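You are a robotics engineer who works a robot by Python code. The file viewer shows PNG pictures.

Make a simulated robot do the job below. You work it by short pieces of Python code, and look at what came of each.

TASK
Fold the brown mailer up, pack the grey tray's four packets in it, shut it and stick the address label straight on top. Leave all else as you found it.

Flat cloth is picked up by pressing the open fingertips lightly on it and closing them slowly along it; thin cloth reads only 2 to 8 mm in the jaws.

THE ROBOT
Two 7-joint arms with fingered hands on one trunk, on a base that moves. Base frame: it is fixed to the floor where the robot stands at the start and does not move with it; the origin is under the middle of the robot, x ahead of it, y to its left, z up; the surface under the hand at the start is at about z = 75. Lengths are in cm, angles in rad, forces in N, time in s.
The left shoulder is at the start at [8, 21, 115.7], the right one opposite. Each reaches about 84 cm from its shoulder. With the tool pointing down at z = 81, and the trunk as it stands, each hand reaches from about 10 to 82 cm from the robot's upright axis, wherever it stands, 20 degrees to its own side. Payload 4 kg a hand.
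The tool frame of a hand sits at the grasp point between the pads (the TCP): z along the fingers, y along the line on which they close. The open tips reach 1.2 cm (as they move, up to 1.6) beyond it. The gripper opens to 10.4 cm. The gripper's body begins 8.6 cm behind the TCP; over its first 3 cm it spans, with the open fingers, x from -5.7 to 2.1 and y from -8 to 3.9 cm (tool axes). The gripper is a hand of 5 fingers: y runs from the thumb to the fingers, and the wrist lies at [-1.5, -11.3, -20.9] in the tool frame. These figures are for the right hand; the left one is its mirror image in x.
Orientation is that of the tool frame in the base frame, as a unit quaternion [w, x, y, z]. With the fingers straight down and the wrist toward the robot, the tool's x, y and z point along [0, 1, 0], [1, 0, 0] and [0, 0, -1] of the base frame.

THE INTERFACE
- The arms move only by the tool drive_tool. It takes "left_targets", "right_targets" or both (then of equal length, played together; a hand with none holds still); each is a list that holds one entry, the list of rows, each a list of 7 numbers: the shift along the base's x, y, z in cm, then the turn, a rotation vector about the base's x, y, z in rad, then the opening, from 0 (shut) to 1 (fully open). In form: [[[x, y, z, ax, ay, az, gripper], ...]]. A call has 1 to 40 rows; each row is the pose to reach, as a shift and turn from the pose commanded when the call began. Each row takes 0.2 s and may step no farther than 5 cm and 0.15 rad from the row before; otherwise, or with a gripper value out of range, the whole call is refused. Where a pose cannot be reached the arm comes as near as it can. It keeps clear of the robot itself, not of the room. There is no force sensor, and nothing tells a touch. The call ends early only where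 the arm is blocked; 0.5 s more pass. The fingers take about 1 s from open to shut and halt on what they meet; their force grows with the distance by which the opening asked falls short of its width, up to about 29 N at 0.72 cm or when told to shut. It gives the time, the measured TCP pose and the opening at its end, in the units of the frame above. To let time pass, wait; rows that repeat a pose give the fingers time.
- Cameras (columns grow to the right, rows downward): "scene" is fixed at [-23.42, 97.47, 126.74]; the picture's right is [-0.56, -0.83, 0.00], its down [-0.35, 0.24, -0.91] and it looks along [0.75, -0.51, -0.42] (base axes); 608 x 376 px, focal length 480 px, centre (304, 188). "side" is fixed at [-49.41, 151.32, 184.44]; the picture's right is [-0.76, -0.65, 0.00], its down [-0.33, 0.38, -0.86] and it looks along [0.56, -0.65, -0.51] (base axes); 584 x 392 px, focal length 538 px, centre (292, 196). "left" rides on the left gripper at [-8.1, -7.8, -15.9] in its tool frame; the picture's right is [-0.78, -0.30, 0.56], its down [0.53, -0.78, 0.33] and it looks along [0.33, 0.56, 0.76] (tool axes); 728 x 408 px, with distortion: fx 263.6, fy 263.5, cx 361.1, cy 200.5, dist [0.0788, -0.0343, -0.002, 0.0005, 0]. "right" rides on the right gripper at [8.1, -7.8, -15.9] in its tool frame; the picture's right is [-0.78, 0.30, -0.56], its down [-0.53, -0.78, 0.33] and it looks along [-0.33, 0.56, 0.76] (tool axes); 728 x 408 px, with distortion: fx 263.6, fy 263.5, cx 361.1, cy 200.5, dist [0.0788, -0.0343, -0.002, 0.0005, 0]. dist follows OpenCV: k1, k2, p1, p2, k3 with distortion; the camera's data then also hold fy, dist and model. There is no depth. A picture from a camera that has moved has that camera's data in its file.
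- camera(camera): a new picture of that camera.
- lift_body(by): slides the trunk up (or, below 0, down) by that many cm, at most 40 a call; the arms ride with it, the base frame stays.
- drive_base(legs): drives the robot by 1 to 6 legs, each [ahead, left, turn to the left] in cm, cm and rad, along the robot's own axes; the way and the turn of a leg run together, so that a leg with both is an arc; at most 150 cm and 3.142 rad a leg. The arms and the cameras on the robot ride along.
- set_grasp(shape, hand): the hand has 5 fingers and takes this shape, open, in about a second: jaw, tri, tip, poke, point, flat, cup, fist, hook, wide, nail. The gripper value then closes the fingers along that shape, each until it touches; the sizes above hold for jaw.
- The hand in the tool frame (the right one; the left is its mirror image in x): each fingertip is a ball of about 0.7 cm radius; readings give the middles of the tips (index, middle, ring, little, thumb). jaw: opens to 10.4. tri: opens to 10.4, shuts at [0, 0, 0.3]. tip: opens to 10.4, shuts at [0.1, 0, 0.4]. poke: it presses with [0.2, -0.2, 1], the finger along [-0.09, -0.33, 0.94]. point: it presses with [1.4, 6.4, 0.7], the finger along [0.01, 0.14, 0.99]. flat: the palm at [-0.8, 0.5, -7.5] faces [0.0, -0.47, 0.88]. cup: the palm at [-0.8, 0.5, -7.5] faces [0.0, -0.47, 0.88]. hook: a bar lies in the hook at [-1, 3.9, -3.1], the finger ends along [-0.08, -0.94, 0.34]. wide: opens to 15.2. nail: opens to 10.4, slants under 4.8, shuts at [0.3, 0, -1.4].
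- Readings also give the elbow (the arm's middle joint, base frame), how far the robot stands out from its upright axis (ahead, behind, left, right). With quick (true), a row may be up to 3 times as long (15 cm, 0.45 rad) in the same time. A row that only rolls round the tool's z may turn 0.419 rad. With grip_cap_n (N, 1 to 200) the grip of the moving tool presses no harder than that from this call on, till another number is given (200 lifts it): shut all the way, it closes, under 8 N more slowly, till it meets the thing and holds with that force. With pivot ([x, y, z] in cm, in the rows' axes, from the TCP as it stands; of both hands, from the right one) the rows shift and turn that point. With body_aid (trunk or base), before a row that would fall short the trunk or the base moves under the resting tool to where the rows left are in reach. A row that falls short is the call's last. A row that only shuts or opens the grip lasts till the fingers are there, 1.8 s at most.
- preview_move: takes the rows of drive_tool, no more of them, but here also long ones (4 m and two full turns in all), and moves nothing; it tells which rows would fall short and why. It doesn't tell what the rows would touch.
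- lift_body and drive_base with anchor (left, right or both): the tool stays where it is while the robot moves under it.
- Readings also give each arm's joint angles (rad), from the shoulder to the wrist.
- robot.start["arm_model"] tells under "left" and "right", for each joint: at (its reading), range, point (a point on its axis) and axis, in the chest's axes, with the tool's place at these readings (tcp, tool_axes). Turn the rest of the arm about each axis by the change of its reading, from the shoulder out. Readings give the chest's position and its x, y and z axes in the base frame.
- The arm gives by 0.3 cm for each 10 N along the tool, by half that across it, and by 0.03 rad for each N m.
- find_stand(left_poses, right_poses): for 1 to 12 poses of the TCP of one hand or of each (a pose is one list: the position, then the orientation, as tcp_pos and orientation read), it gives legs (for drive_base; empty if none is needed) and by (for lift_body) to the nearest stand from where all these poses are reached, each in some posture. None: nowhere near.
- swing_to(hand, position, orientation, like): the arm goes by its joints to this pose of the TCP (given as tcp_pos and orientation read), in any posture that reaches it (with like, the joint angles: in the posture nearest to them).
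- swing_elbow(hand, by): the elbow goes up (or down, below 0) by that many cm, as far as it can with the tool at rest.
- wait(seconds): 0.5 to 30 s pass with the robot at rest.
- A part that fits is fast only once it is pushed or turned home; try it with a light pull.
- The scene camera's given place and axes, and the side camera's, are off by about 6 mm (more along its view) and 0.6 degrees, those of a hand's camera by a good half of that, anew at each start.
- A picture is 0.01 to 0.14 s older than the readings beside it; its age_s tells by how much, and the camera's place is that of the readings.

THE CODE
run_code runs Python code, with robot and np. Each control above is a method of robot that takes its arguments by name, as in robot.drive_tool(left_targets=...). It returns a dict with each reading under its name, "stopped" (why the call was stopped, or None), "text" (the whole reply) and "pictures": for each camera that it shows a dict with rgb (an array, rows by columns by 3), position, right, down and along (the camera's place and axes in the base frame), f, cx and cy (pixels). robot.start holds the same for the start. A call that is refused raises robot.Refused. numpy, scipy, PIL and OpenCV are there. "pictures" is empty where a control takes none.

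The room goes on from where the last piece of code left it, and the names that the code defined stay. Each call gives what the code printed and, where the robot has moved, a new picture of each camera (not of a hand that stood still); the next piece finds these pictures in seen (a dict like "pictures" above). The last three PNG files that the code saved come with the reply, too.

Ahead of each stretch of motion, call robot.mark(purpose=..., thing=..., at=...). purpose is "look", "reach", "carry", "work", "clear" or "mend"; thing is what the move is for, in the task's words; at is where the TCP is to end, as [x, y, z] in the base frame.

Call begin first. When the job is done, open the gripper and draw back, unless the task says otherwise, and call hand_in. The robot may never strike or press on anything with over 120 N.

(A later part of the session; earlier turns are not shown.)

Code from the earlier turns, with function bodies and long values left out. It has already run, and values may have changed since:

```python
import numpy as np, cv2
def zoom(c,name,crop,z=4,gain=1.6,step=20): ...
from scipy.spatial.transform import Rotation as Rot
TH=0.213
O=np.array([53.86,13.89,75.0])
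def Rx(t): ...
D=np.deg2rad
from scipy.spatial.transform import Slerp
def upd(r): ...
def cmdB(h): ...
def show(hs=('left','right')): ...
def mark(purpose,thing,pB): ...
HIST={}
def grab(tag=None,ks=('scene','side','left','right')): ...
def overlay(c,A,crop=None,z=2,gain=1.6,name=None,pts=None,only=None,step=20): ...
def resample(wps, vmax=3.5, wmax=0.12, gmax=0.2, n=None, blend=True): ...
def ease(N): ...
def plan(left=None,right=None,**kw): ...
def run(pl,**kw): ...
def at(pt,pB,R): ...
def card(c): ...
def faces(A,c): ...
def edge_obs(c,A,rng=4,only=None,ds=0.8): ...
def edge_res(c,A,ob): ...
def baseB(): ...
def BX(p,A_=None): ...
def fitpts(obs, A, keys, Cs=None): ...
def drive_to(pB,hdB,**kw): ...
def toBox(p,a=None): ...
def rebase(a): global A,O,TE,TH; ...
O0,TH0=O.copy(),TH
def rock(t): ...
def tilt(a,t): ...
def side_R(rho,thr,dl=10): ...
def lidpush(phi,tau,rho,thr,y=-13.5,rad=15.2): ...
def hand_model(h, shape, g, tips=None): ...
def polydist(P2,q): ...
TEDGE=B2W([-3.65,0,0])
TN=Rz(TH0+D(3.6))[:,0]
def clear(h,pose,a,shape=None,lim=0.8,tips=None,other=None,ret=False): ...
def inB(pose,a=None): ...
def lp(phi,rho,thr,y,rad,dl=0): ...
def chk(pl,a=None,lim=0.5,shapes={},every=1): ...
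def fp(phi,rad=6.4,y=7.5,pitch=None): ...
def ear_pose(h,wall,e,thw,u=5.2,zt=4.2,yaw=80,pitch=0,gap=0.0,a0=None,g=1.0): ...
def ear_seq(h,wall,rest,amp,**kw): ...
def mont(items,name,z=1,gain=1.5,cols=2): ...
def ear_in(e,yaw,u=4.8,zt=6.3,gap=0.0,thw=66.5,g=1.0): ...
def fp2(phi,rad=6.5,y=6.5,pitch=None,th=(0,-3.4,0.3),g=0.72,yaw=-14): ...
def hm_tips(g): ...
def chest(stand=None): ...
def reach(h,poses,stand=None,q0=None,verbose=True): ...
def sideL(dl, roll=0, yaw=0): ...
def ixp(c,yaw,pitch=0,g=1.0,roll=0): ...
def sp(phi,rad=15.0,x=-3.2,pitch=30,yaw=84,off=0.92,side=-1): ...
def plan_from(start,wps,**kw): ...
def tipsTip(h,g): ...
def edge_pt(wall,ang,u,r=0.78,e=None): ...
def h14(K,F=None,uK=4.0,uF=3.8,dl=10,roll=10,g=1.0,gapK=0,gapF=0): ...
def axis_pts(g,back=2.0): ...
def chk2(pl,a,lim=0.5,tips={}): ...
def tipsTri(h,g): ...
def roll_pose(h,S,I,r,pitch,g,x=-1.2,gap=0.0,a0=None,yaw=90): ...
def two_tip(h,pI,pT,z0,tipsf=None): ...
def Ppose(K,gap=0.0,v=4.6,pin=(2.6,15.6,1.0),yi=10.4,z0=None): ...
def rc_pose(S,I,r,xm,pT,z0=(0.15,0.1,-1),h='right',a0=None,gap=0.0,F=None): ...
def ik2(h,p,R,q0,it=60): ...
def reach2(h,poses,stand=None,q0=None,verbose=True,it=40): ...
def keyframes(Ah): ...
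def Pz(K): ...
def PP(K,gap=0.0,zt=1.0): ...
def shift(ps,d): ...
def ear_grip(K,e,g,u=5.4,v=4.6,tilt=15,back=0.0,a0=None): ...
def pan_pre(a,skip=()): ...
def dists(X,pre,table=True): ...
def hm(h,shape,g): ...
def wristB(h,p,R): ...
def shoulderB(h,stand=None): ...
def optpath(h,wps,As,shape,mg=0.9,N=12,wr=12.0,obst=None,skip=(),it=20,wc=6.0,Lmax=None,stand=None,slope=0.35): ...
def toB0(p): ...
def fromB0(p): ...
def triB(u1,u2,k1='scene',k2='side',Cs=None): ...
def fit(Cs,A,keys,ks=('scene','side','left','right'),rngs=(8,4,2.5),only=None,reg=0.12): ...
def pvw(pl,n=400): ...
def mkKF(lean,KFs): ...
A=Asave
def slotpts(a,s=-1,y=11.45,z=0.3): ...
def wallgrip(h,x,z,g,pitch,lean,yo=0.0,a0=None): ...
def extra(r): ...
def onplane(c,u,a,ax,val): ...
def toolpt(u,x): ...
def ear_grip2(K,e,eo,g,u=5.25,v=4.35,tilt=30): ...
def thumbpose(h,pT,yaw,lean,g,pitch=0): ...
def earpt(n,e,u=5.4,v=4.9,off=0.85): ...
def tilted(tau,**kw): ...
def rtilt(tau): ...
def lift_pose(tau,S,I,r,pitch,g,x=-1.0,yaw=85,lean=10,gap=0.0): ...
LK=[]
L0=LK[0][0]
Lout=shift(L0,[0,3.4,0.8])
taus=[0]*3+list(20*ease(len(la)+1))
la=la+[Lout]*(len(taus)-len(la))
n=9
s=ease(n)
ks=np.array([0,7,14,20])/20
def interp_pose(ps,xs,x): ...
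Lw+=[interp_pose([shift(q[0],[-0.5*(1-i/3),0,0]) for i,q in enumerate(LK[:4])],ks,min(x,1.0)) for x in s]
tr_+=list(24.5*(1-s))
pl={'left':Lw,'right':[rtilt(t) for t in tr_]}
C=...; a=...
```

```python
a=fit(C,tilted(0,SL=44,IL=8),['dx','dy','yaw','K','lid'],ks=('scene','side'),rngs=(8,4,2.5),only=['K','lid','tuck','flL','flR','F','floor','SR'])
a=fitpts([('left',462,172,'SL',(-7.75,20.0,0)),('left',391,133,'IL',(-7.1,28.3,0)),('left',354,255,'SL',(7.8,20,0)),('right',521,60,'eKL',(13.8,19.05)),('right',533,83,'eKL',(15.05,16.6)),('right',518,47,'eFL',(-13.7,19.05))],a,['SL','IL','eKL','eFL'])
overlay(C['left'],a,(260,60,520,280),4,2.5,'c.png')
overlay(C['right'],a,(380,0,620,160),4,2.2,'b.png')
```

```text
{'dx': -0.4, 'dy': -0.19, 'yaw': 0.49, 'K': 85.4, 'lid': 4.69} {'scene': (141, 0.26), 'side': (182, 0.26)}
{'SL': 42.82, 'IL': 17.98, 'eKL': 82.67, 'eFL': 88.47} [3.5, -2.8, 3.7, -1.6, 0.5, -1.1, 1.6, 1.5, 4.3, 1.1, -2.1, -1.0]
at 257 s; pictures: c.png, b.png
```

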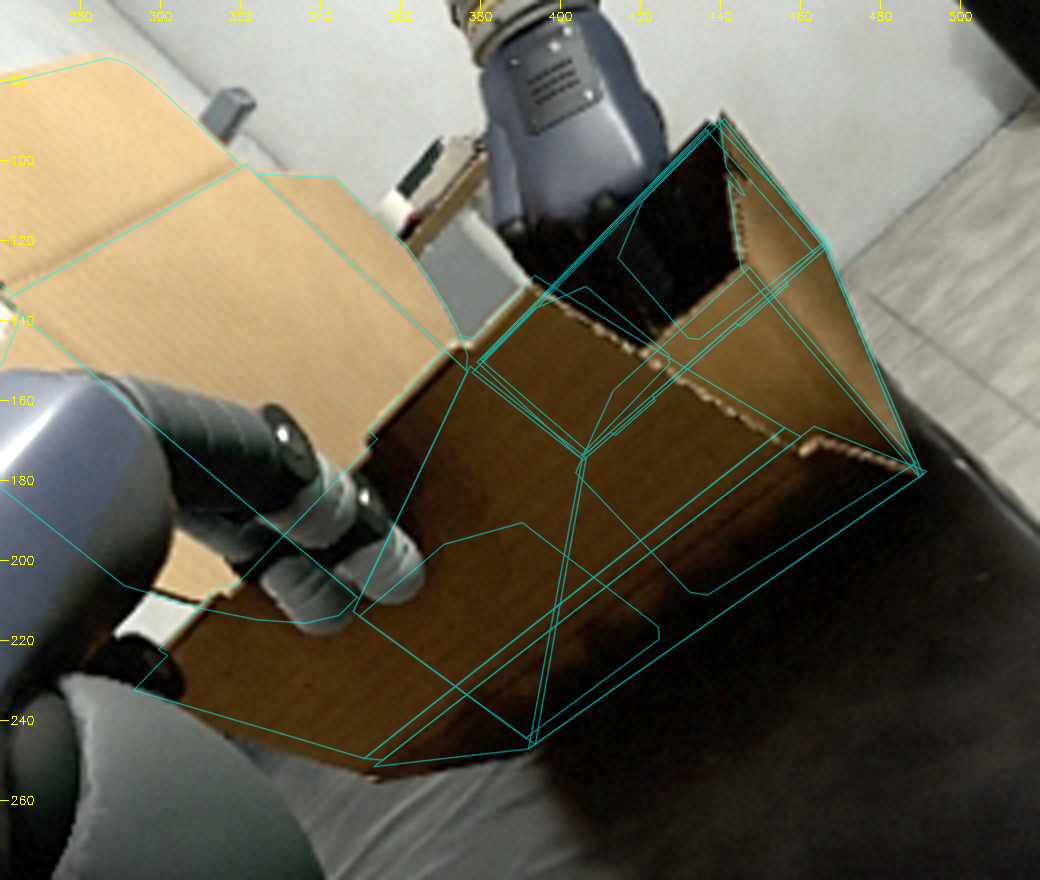

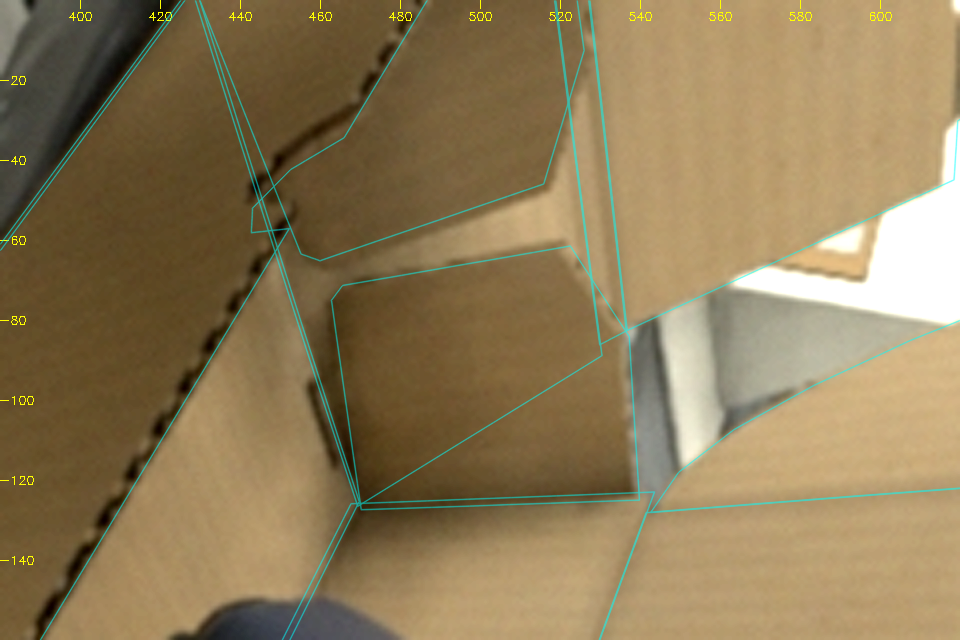

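```python
rebase(a); A.update(SL=42,IL=19,eKL=83,eFL=88,K=85.4,lid=4.7,tr=0,dz=0,tp=0)
LK=[]
for S,I,r_,pt,g,yw,ln in[(54,24,6.3,36,0.7,80,10),(68,29,6.4,35,0.73,82,11),(81,34,6.4,33,0.77,83,12),(90,42,6.3,31,0.82,84,13),(90,62,6.0,30,0.84,84,14)]:
    ps,a_=lift_pose(0,S,I,r_,pt,g,yaw=yw,lean=ln); LK.append((ps,a_))
def mkL(L):
    out=[]
    for I,r_,xm,pT,ln in L:
        ps,a_=rc_pose(90,I,r_,xm,pT,z0=(ln,-0.1,-1),h='left',a0=dict(A,eKL=91,eFL=91)); out.append((ps,a_))
    return out
LK+=mkL([(82,5.8,-1.0,(-1.4,14.5,5.6),0.25),(102,5.6,-1.0,(-1.4,13.6,4.4),0.27)])
LK2=mkL([(120,5.4,-1.1,(-1.4,13.1,3.9),0.28),(138,5.3,-1.1,(-1.4,13.0,3.6),0.31),(153,5.4,-1.2,(-1.4,13.0,3.4),0.35)])
LK2.append((wallgrip('left',-1.5,2.7,0.22,14,22,yo=-0.55),dict(A,SL=90,IL=168,eKL=90,eFL=90)))
for ps,a_ in LK+LK2:
    print(a_['SL'],a_['IL'],np.round(ps[0],1),'y',np.round(ps[1][:,1],2),'g %.2f'%ps[2],clear('left',ps,a_,lim=0.6,tips=tipsTri('left',ps[2]),other=(cmdB('right'),'tri')))
pl=plan(left=[q[0] for q in LK],vmax=2.2,wmax=0.1); print(len(pl['left'])); pvw(pl,200)
pvw(plan(left=[q[0] for q in LK+LK2],vmax=2.2,wmax=0.1),200)
```

```text
54 24 [-1.3 22.9 10.8] y [ 0.04 -0.8   0.6 ] g 0.70 ixM-IL:-0.0 ixT-IL:-0.0 mdT-IL:0.2 mdM-IL:0.2
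68 29 [-1.1 19.2 12.3] y [ 0.   -0.81  0.58] g 0.73 ixT-IL:-0.0 mdT-IL:0.2 ixM-IL:0.3 mdM-IL:0.6
81 34 [-1.  15.5 12.5] y [-0.01 -0.83  0.55] g 0.77 ixT-IL:-0.0 mdT-IL:0.3
90 42 [-1.  12.8 11.8] y [-0.03 -0.85  0.52] g 0.82 ixT-IL:-0.0 mdT-IL:0.4
90 62 [-0.9 11.5 10.1] y [-0.03 -0.86  0.51] g 0.84 ixT-IL:-0.0 mdT-IL:0.4
90 82 [-1.3 10.4  8.3] y [ 0.04 -0.87  0.49] g 0.81 ixT-IL:-0.0 mdT-IL:0.4
90 102 [-1.3  9.9  6.6] y [ 0.05 -0.89  0.45] g 0.71 ixT-IL:-0.0 mdT-IL:0.3
90 120 [-1.4  9.8  5.5] y [ 0.04 -0.93  0.36] g 0.57 ixT-IL:-0.0 thT-SL:0.1 mdT-IL:0.2 thM-SL:0.3 thP-SL:0.4 thT-eFL:0.5
90 138 [-1.4 10.2  4.6] y [ 0.05 -0.97  0.23] g 0.44 ixT-IL:-0.0 thT-SL:0.0 thM-SL:0.2 mdT-IL:0.2 thP-SL:0.3 thT-eFL:0.4 thM-eFL:0.5
90 153 [-1.5 10.6  4. ] y [ 0.04 -1.    0.08] g 0.34 ixT-IL:-0.0 thT-SL:0.0 thM-SL:0.1 thP-SL:0.1 mdT-IL:0.1 rgM-IL:0.2 rgM-rL:0.3
90 168 [-1.6 11.1  3. ] y [ 0.09 -0.97 -0.22] g 0.22 thP-SL:-0.3 thB-SL:-0.3 ixT-IL:-0.2 thB-rL:-0.2 thM-SL:-0.2 thP-eFL:-0.1 thP-rL:-0.1
11
every row is in reach
left fingertips at the last pose, as now bent (base frame): [[28.6, 14.6, 82.8], [30.2, 14.9, 83.4], [28.7, 22.1, 86.5], [29.4, 22.8, 87.3], [27.8, 22.4, 79.3]]
every row is in reach
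left fingertips at the last pose, as now bent (base frame): [[28.3, 15.9, 76.2], [30.0, 15.9, 76.8], [28.3, 19.3, 83.9], [29.1, 19.3, 84.9], [27.1, 24.0, 78.5]]
at 257 s; pictures: scene, side
```

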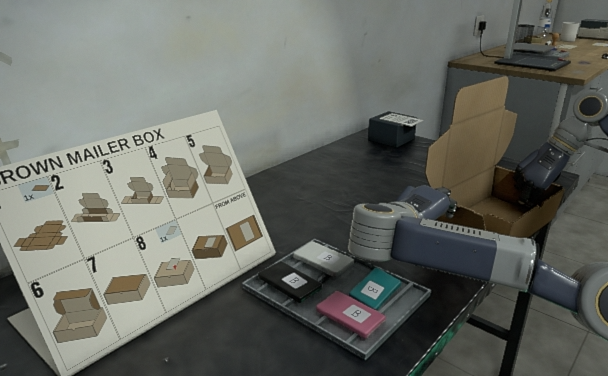

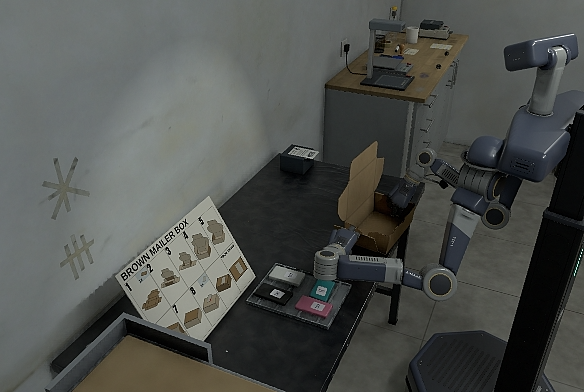

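```python
pl=plan(left=[q[0] for q in LK],vmax=1.9,wmax=0.1)
mark('work','the mailer\'s left side wall, raised and rolled in over the ears',pl['left'][-1][0])
run(pl); show()
C=grab('lroll1')
a=fit(C,dict(A,SL=90,IL=102,eKL=91,eFL=91),['dx','dy','yaw','K','lid'],ks=('scene','side'),only=['K','lid','tuck','flL','flR','F','floor','SR','SL'])
overlay(C['scene'],a,(380,130,608,310),5,1.6,'a.png')
overlay(C['left'],a,(260,100,520,320),4,2.5,'c.png')
overlay(C['right'],a,(380,0,620,160),4,2.2,'b.png')
```

```text
left tri tcpB [-1.31  9.79  6.65] err [ 0.02 -0.09  0.01] rot err [-0.001  0.001 -0.003] w 7.25
   tips tool [[-0.91, 4.26, 0.4], [0.85, 4.28, 0.35], [2.36, -0.66, -5.62], [3.56, -0.82, -6.34], [0.04, -4.45, 0.33]]
   tips B [[-1.88, 5.67, 8.01], [-0.21, 5.97, 8.49], [-0.71, 13.14, 11.75], [0.22, 13.79, 12.58], [-1.37, 13.62, 4.37]]
   q [1.508, 0.251, -1.159, 1.728, 1.367, -1.564, -1.559] elbowB [-34.8  25.2  10.6]
right tri tcpB [ -1.2 -10.9   2.5] err [-0.11  0.03 -0.11] rot err [ 0.012 -0.005  0.002] w 0.37
   tips tool [[0.86, 0.38, 0.41], [-0.84, 0.33, 0.32], [-2.49, -0.36, -6.67], [-3.62, -0.48, -7.02], [0.08, -1.59, 0.23]]
   tips B [[-1.83, -10.71, 1.71], [-0.3, -10.6, 2.45], [-1.49, -9.37, 9.46], [-0.58, -9.31, 10.23], [-1.23, -12.5, 2.68]]
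   q [-1.072, 0.387, 0.892, 1.731, 0.08, -1.618, -1.681] elbowB [-35.4 -14.9  11.3]
base [-45.   -1.6] -0.137 chest z 114.74 t 260.5
{'dx': 0.21, 'dy': -0.15, 'yaw': -1.2, 'K': 85.14, 'lid': 5.19} {'scene': (171, 0.26), 'side': (184, 0.26)}
at 261 s; pictures: scene, left, side, a.png, c.png, b.png
```

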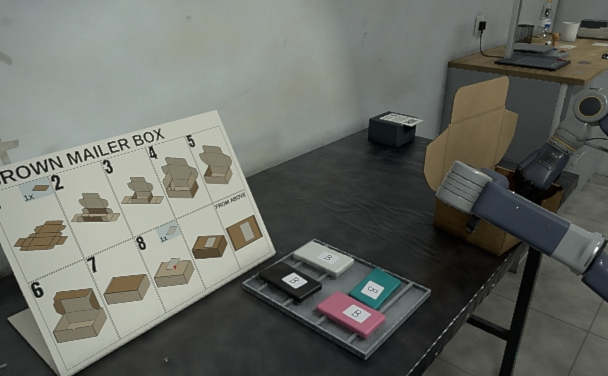

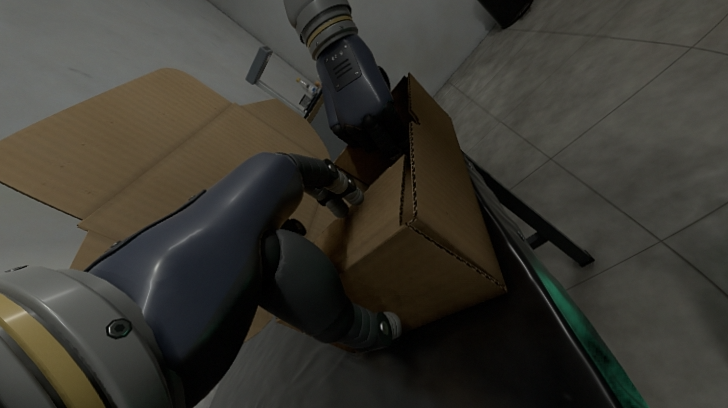

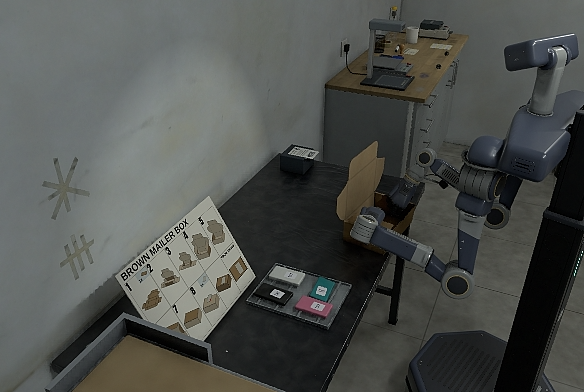

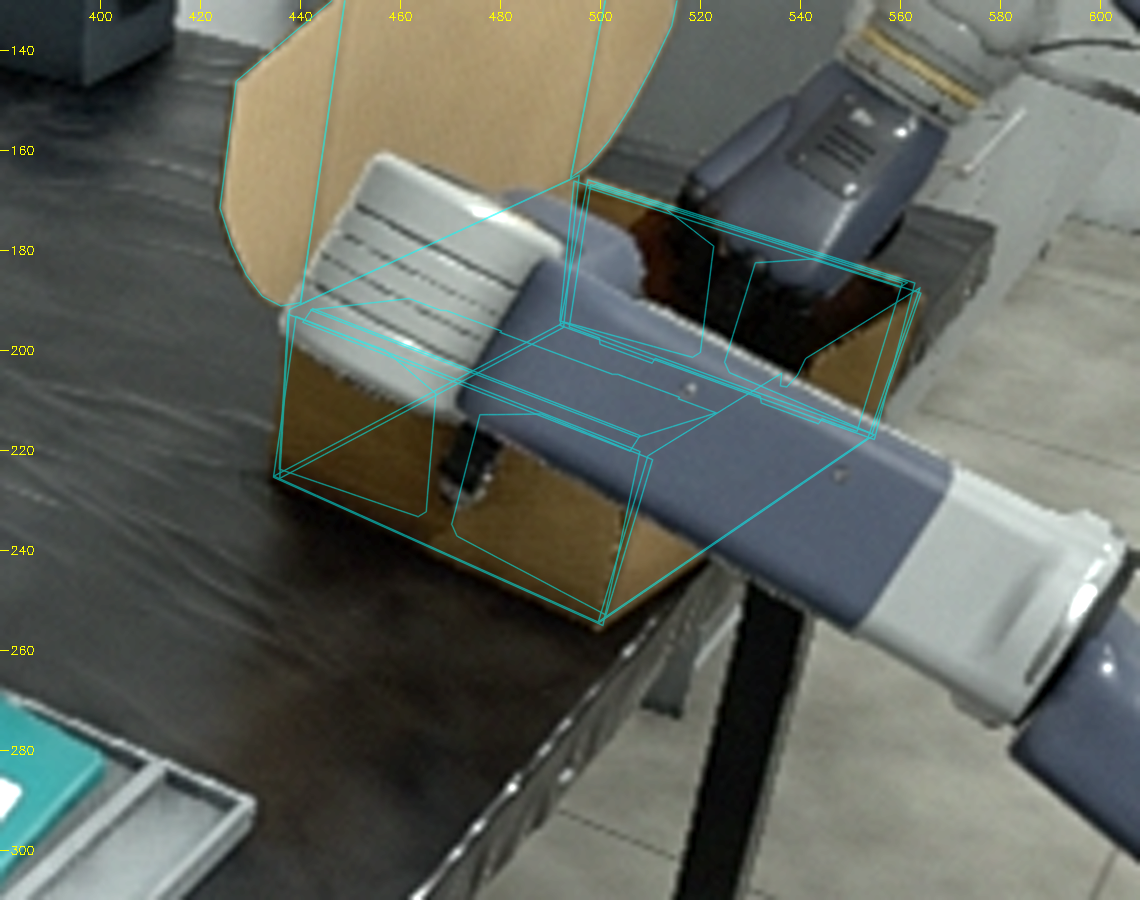

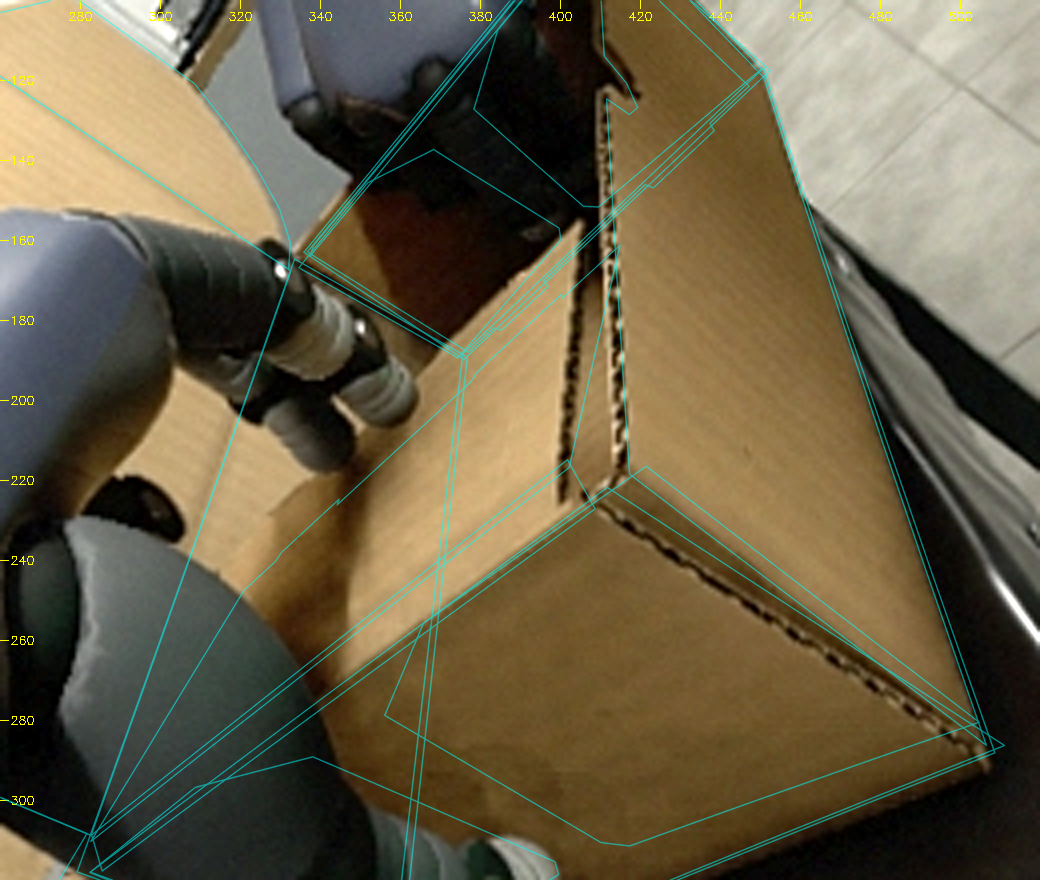

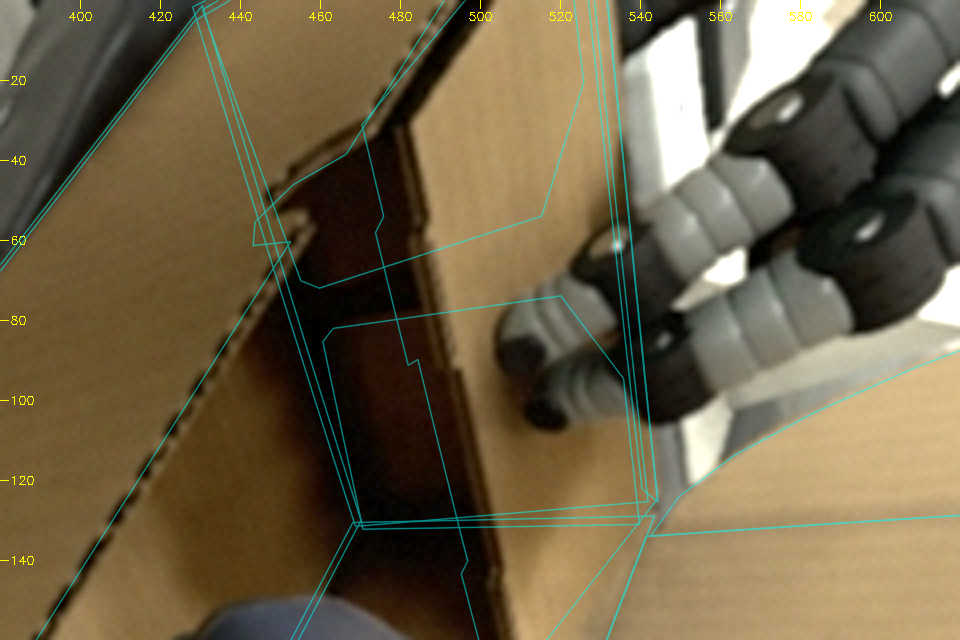

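```python
rebase(a); A.update(SL=90,IL=100,eKL=91,eFL=91,K=85.2,lid=5.1)
LK2=mkL([(120,5.5,-1.4,(-1.7,13.1,3.9),0.28),(138,5.4,-1.3,(-1.6,13.0,3.6),0.31),(153,5.5,-1.3,(-1.5,13.0,3.4),0.35)])
Lend=wallgrip('left',-1.5,2.65,0.22,14,22,yo=-0.45)
pl=plan(left=[q[0] for q in LK2]+[Lend],vmax=1.5,wmax=0.09,gmax=0.045)
Lsh=wallgrip('left',-1.5,2.65,0.0,14,22,yo=-0.2)
pl['left']+=[(Lend[0]*0.5+Lsh[0]*0.5,Lend[1],0.1),Lsh,Lsh]
print(len(pl['left']))
if pvw(pl,60):
    mark('work','the mailer\'s left inner wall, pressed out against the ears',Lsh[0])
    r=run(pl); print(extra(r)); show(('left',))
    r=upd(robot.wait(seconds=1.0)); print(extra(r)); show()
    C=grab('lroll2')
    zoom(C['left'],'c.png',(290,150,490,330),5,2.2)
    zoom(C['right'],'b.png',(420,0,600,160),6,2.5)
```

```text
16
every row is in reach
left fingertips at the last pose, as n
[]
left tri tcpB [-1.57 11.51  2.96] err [ 0.05  0.04 -0.  ] rot err [ 0.006 -0.001 -0.003] w 2.49
   tips tool [[-0.87, 1.59, 0.23], [0.94, 1.6, 0.26], [2.51, -0.63, -6.18], [3.67, -0.74, -6.75], [0.0, -1.61, 0.18]]
   tips B [[-2.15, 10.03, 2.06], [-0.47, 10.02, 2.71], [-1.56, 10.59, 9.6], [-0.7, 10.55, 10.57], [-1.65, 13.11, 3.17]]
   q [1.372, 0.321, -1.454, 1.969, 0.602, -1.496, -1.272] elbowB [-34.   26.7  11.4]
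base [-45.1  -2.4] -0.116 chest z 114.74 t 264.5
[]
left tri tcpB [-1.56 11.68  2.97] err [0.07 0.21 0.01] rot err [ 0.022  0.002 -0.001] w 1.45
   tips tool [[-0.75, 0.88, 0.18], [0.95, 0.82, 0.08], [2.54, -0.44, -6.28], [3.6, -0.63, -6.87], [-0.05, -1.32, 0.24]]
   tips B [[-2.11, 10.88, 2.31], [-0.58, 10.9, 3.05], [-1.51, 10.44, 9.64], [-0.76, 10.46, 10.61], [-1.64, 13.01, 3.06]]
   q [1.354, 0.332, -1.449, 1.969, 0.593, -1.506, -1.262] elbowB [-33.6  26.7  11.2]
right tri tcpB [ -1.17 -10.74   2.52] err [-0.1   0.06 -0.09] rot err [ 0.01  -0.002  0.003] w 0.34
   tips tool [[0.99, 0.41, 0.28], [-0.86, 0.27, 0.36], [-2.49, -0.36, -6.67], [-3.62, -0.48, -7.02], [0.08, -1.59, 0.23]]
   tips B [[-1.97, -10.51, 1.79], [-0.24, -10.49, 2.45], [-1.47, -9.2, 9.47], [-0.57, -9.12, 10.24], [-1.17, -12.34, 2.71]]
   q [-1.068, 0.391, 0.89, 1.73, 0.077, -1.621, -1.681] elbowB [-35.1 -15.1  11.8]
base [-45.1  -2.4] -0.116 chest z 114.74 t 265.5
at 265 s; pictures: scene, left, side, c.png, b.png
```

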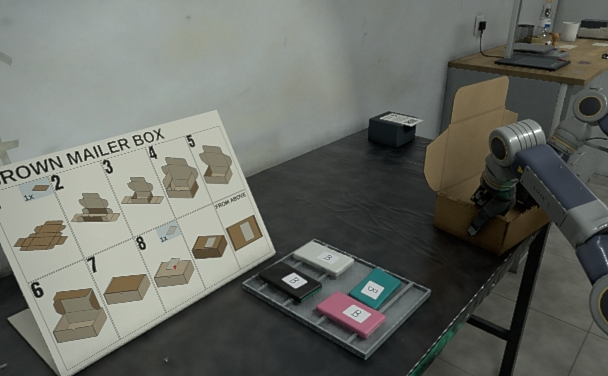

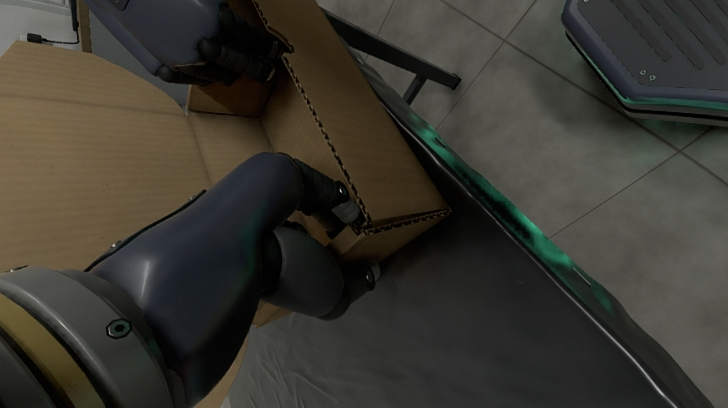

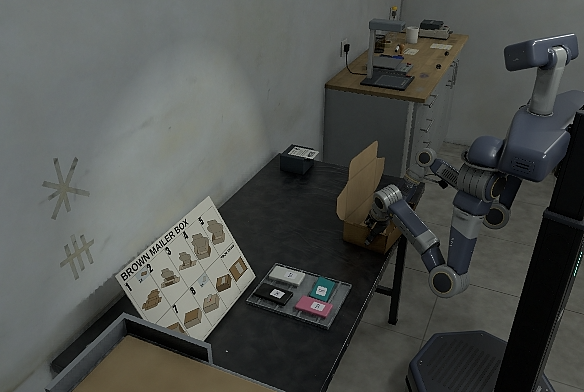

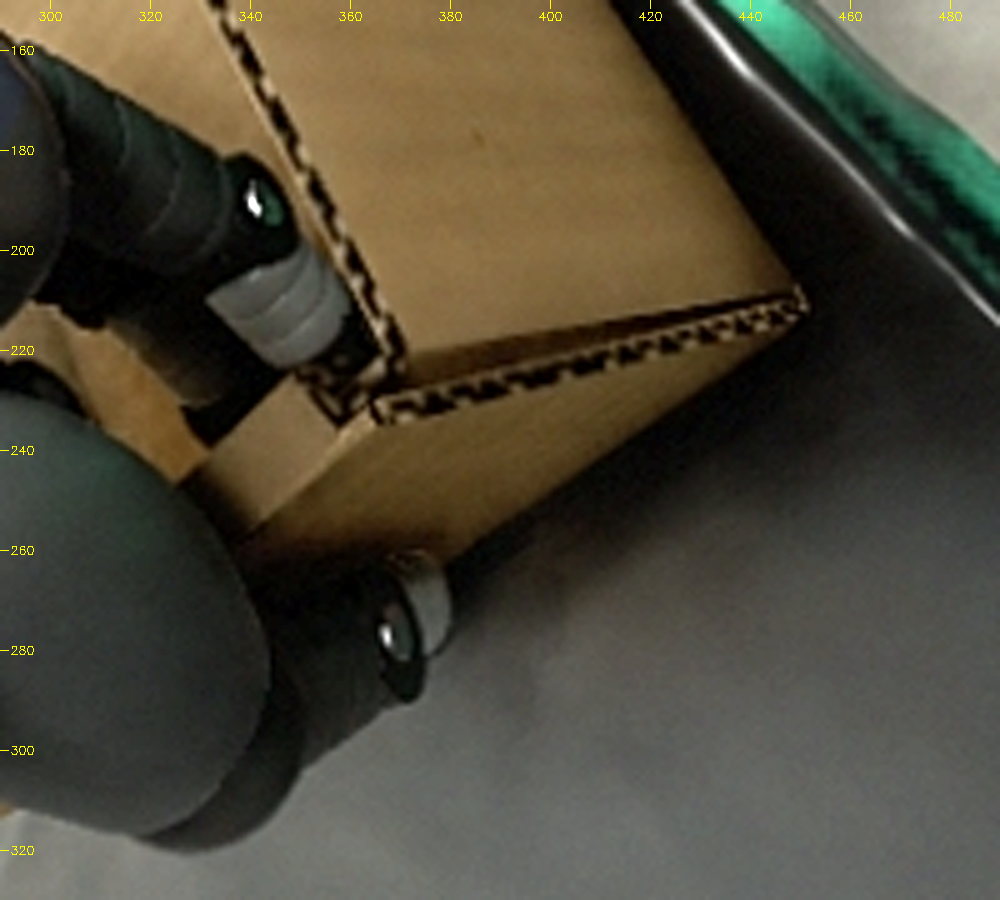

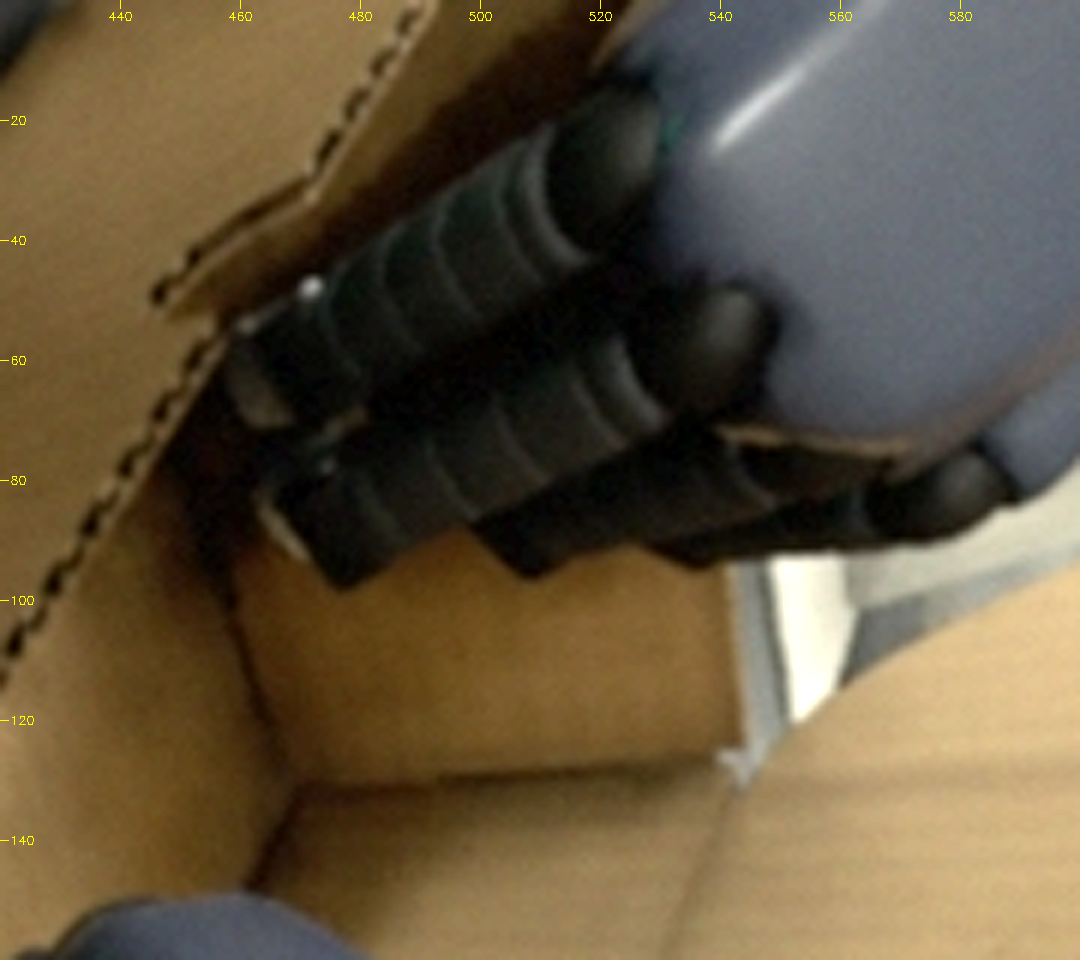

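```python
r=upd(robot.wait(seconds=0.5)); print(extra(r)); show()
C=grab('lroll3')
a=fit(C,dict(A,SL=90,IL=180,eKL=90,eFL=90),['dx','dy','yaw','K','lid'],ks=('scene','side'),only=['K','lid','tuck','flL','flR','F','floor','SR','SL'])
mont([(HIST[k]['right'],(450,70,560,150)) for k in('lroll2','lroll3')],'b.png',z=7,gain=3,cols=2)
overlay(C['right'],a,(450,70,560,150),9,3,'a.png')
overlay(C['left'],a,(320,190,470,270),8,2.5,'c.png')
```

```text
[]
left tri tcpB [-1.47 11.65  3.04] err [0.15 0.18 0.08] rot err [ 0.027  0.001 -0.005] w 1.44
   tips tool [[-0.66, 0.63, 0.08], [0.85, 0.66, -0.07], [2.53, -0.25, -6.25], [3.62, -0.51, -6.98], [-0.03, -1.32, 0.08]]
   tips B [[-2.0, 11.07, 2.56], [-0.65, 10.98, 3.26], [-1.43, 10.2, 9.63], [-0.7, 10.24, 10.75], [-1.59, 12.94, 3.29]]
   q [1.354, 0.332, -1.449, 1.969, 0.592, -1.506, -1.264] elbowB [-33.6  26.7  11.2]
right tri tcpB [ -1.15 -10.73   2.54] err [-0.07  0.07 -0.07] rot err [ 0.01  -0.002  0.003] w 0.34
   tips tool [[1.09, 0.43, 0.25], [-0.86, 0.27, 0.36], [-2.49, -0.36, -6.67], [-3.62, -0.48, -7.02], [0.08, -1.59, 0.23]]
   tips B [[-2.06, -10.49, 1.79], [-0.22, -10.48, 2.47], [-1.45, -9.19, 9.49], [-0.55, -9.11, 10.26], [-1.15, -12.33, 2.73]]
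   q [-1.07, 0.391, 0.89, 1.73, 0.077, -1.621, -1.681] elbowB [-35.1 -15.1  11.8]
base [-45.1  -2.4] -0.116 chest z 114.74 t 266.0
{'dx': 0.03, 'dy': 0.0, 'yaw': -0.05, 'K': 84.57, 'lid': 5.75} {'scene': (185, 0.34), 'side': (182, 0.25)}
at 266 s; pictures: scene, side, b.png, a.png, c.png
```

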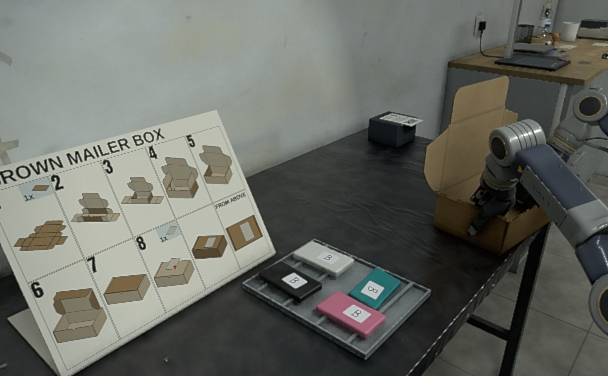

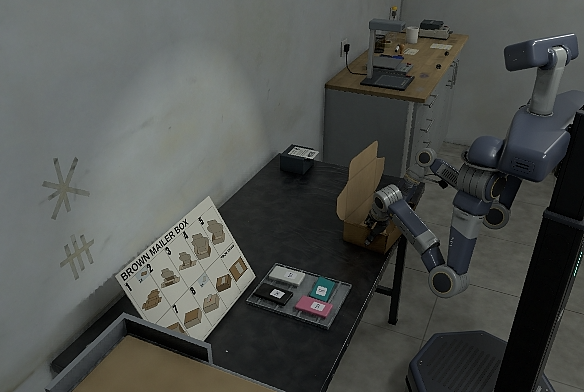

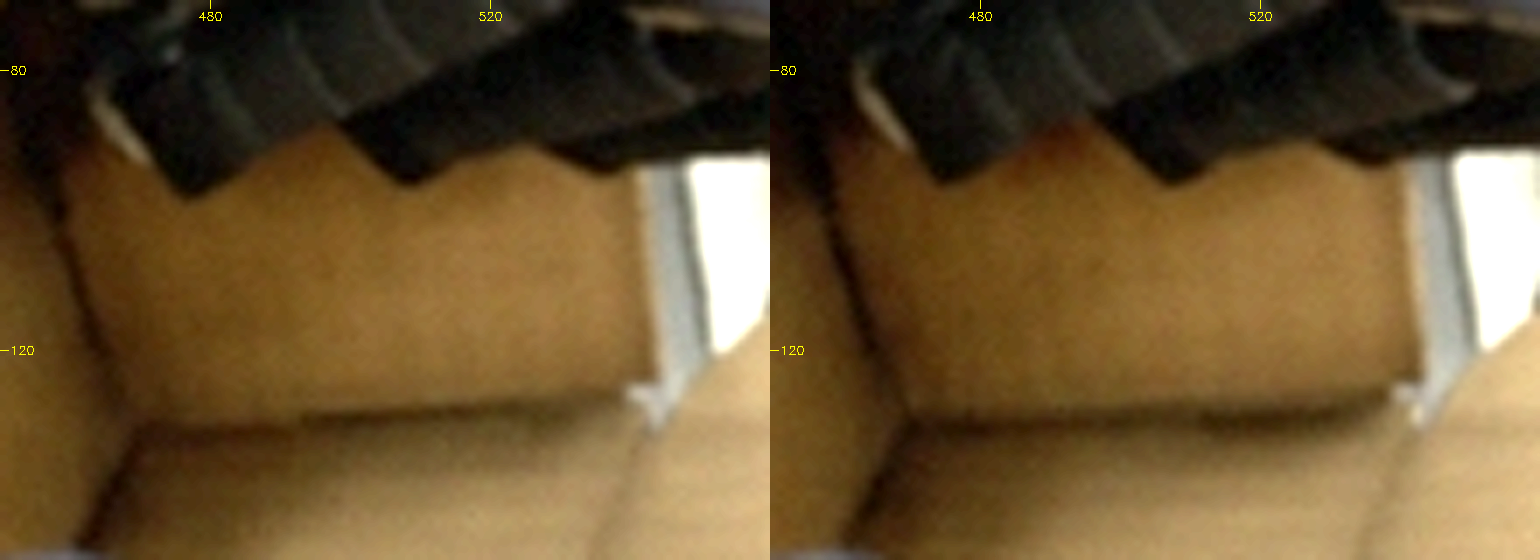

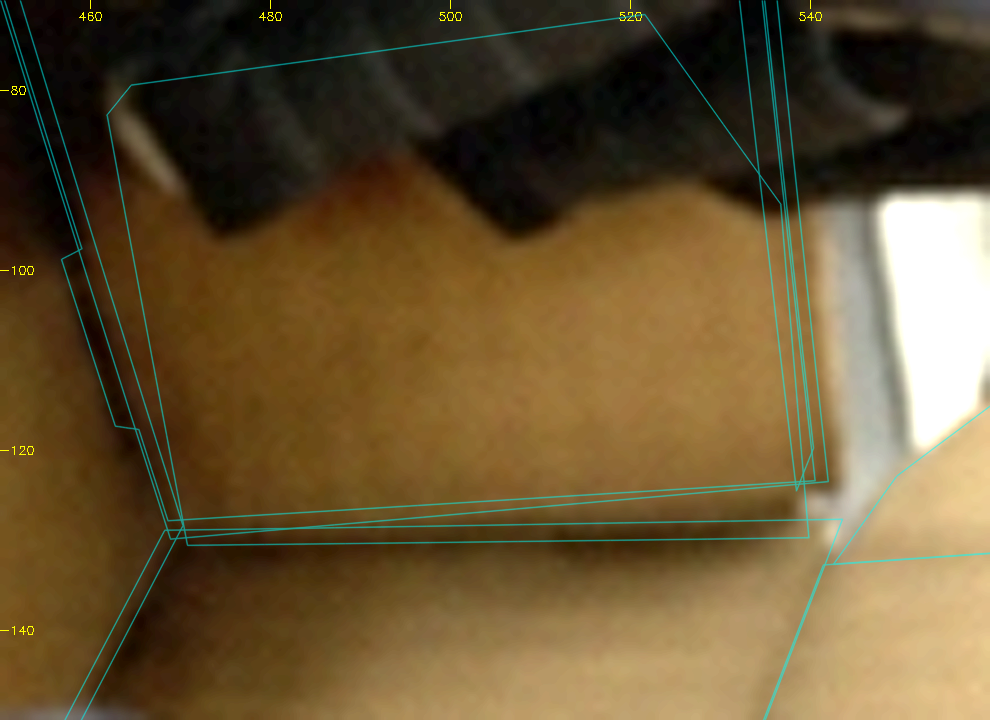

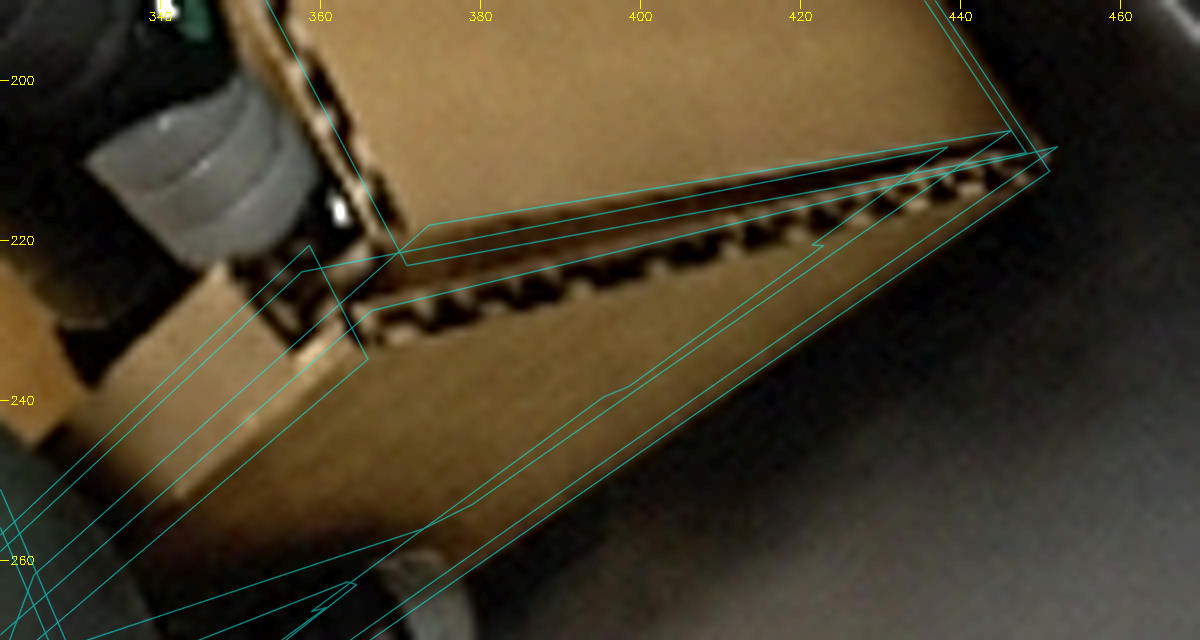

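```python
p,R,g=cmdB('left'); R2=Rx(D(3))@R
print(np.round(R[:,1],2),np.round(R2[:,1],2))
mark('work','the mailer\'s left wall, its top pressed down into the slots',p+[0,0,-1.6])
Rm=Slerp([0,1],Rot.from_matrix([R,R2]))(0.5).as_matrix()
r=run({'left':[(p+[0,0.1,-0.55],Rm,0.0),(p+[0,0.1,-1.15],R2,0.0),(p+[0,0.1,-1.6],R2,0.0),(p+[0,0.1,-1.6],R2,0.0)]}); print(extra(r)); show(('left',))
grab('lroll4')
mark('work','the mailer\'s left wall, checking that its tabs hold',p)
r=run({'left':[(p+[0,0.1,-0.8],R2,0.0),(p+[0,0,-0.3],R2,0.18),(p+[0,-0.3,0],R2,0.34),(p+[0,-0.3,0],R2,0.34)]}); print(extra(r)); show(('left',))
C=grab('lroll5')
mont([(HIST[k]['right'],(440,40,560,150)) for k in('lroll3','lroll4','lroll5')],'b.png',z=4.5,gain=3,cols=3)
mont([(HIST[k]['left'],(310,180,460,300)) for k in('lroll4','lroll5')],'c.png',z=5,gain=2.5,cols=2)
```

```text
[ 0.09 -0.97 -0.22] [ 0.09 -0.96 -0.27]
[]
left tri tcpB [-1.6  11.67  2.49] err [0.03 0.11 1.13] rot err [ 0.004 -0.014 -0.002] w 1.46
   tips tool [[-0.72, 0.63, 0.09], [0.93, 0.71, -0.12], [2.61, -0.33, -6.55], [3.62, -0.51, -6.98], [0.16, -1.3, 0.04]]
   tips B [[-2.17, 11.11, 1.96], [-0.72, 10.94, 2.76], [-1.69, 10.02, 9.35], [-0.94, 10.04, 10.17], [-1.56, 12.92, 2.88]]
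   q [1.367, 0.314, -1.485, 1.963, 0.536, -1.491, -1.265] elbowB [-33.8  26.6  11.2]
base [-45.1  -2.4] -0.116 chest z 114.87 t 267.3
[]
left tri tcpB [-1.51 11.23  2.67] err [ 0.12  0.06 -0.29] rot err [-0.001  0.002 -0.006] w 3.48
   tips tool [[-0.84, 2.38, 0.4], [0.76, 2.49, 0.37], [2.48, -0.61, -5.6], [3.59, -0.82, -6.18], [0.03, -2.69, 0.27]]
   tips B [[-1.94, 9.08, 1.35], [-0.46, 8.93, 1.94], [-1.29, 10.15, 8.73], [-0.49, 10.16, 9.71], [-1.61, 13.88, 3.18]]
   q [1.306, 0.337, -1.447, 1.967, 0.553, -1.51, -1.227] elbowB [-33.5  27.1  11.2]
base [-45.1  -2.4] -0.116 chest z 114.79 t 269.4
at 269 s; pictures: scene, left, side, b.png, c.png
```

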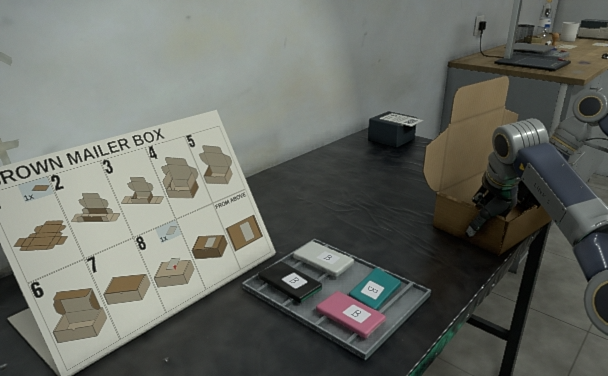

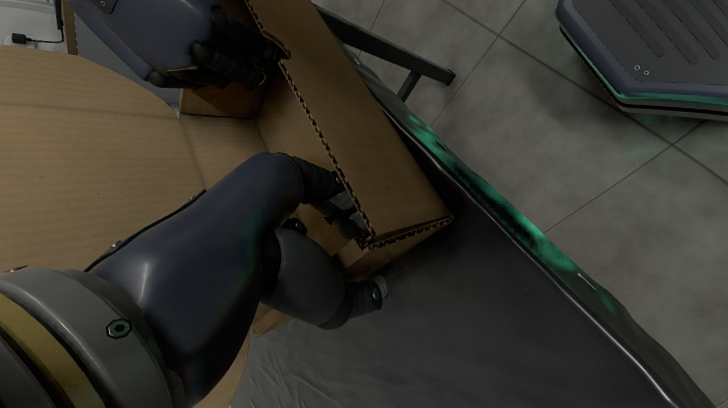

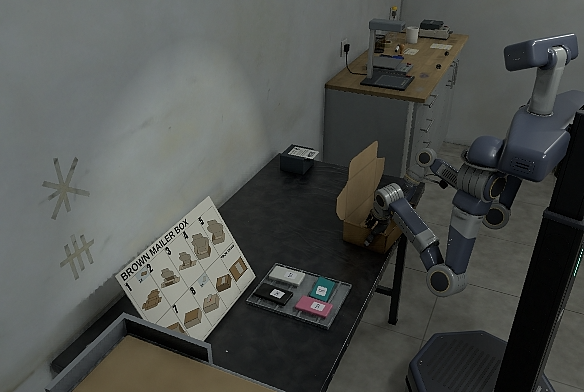

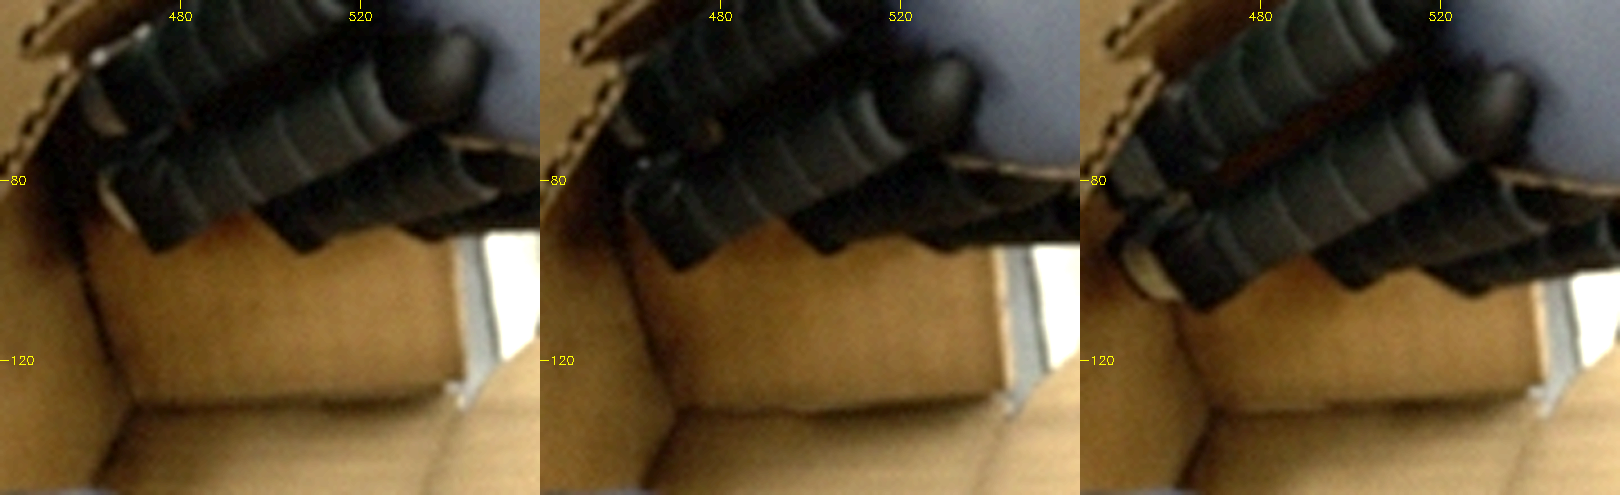

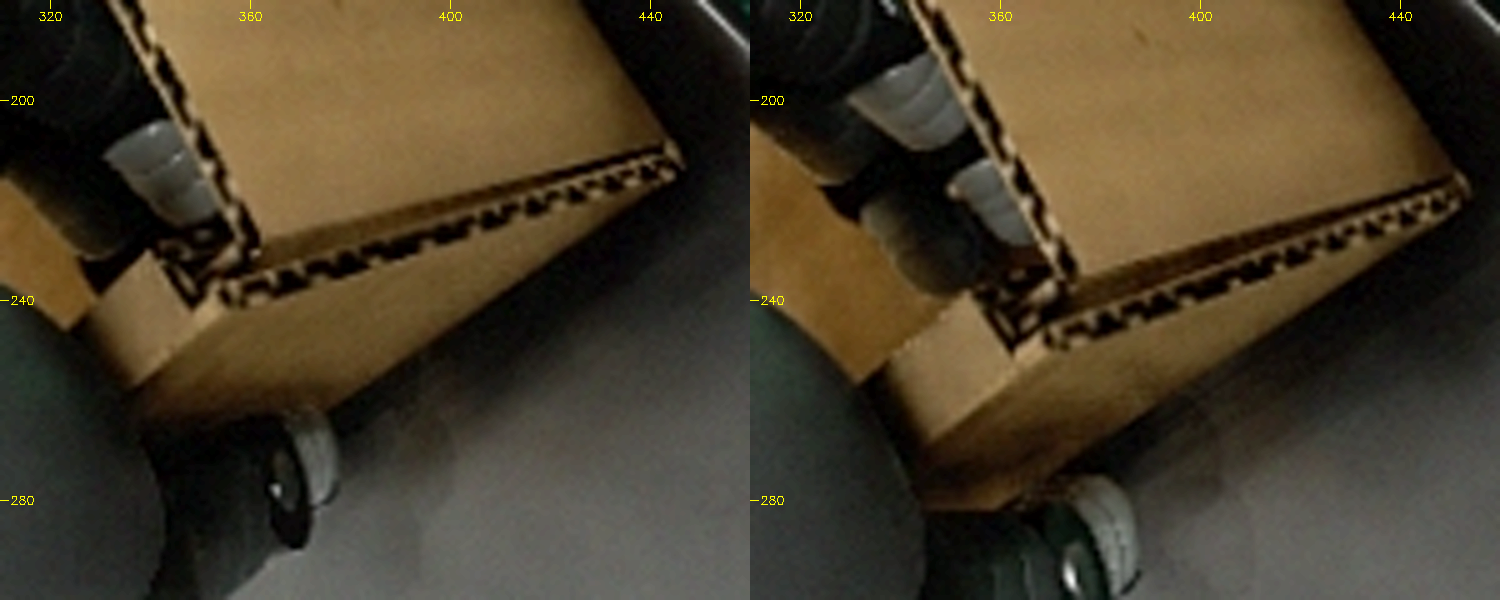

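```python
A.update(SL=90,IL=180,eKL=90,eFL=90,K=85,lid=5.4,F=86)
zoom(C['scene'],'a.png',(235,230,440,365),7,1.5,10)
zoom(C['side'],'b.png',(240,250,360,335),11,1.7,10)
mont([(HIST['tilt1']['left'],(280,270,600,408)),(HIST['roll8']['right'],(380,0,500,60)),(HIST['roll3']['right'],(0,0,220,80))],'c.png',z=4,gain=1.8,cols=1)
print(O,TH,O0,TH0,TEDGE,TN)
```

```text
[31.39473022  9.03332986 75.        ] 0.12678073495148007 [53.86 13.89 75.  ] 0.213 [25.23068021  4.62394736 75.        ] [0.96219898 0.27234744 0.        ]
at 269 s; pictures: a.png, b.png, c.png
```

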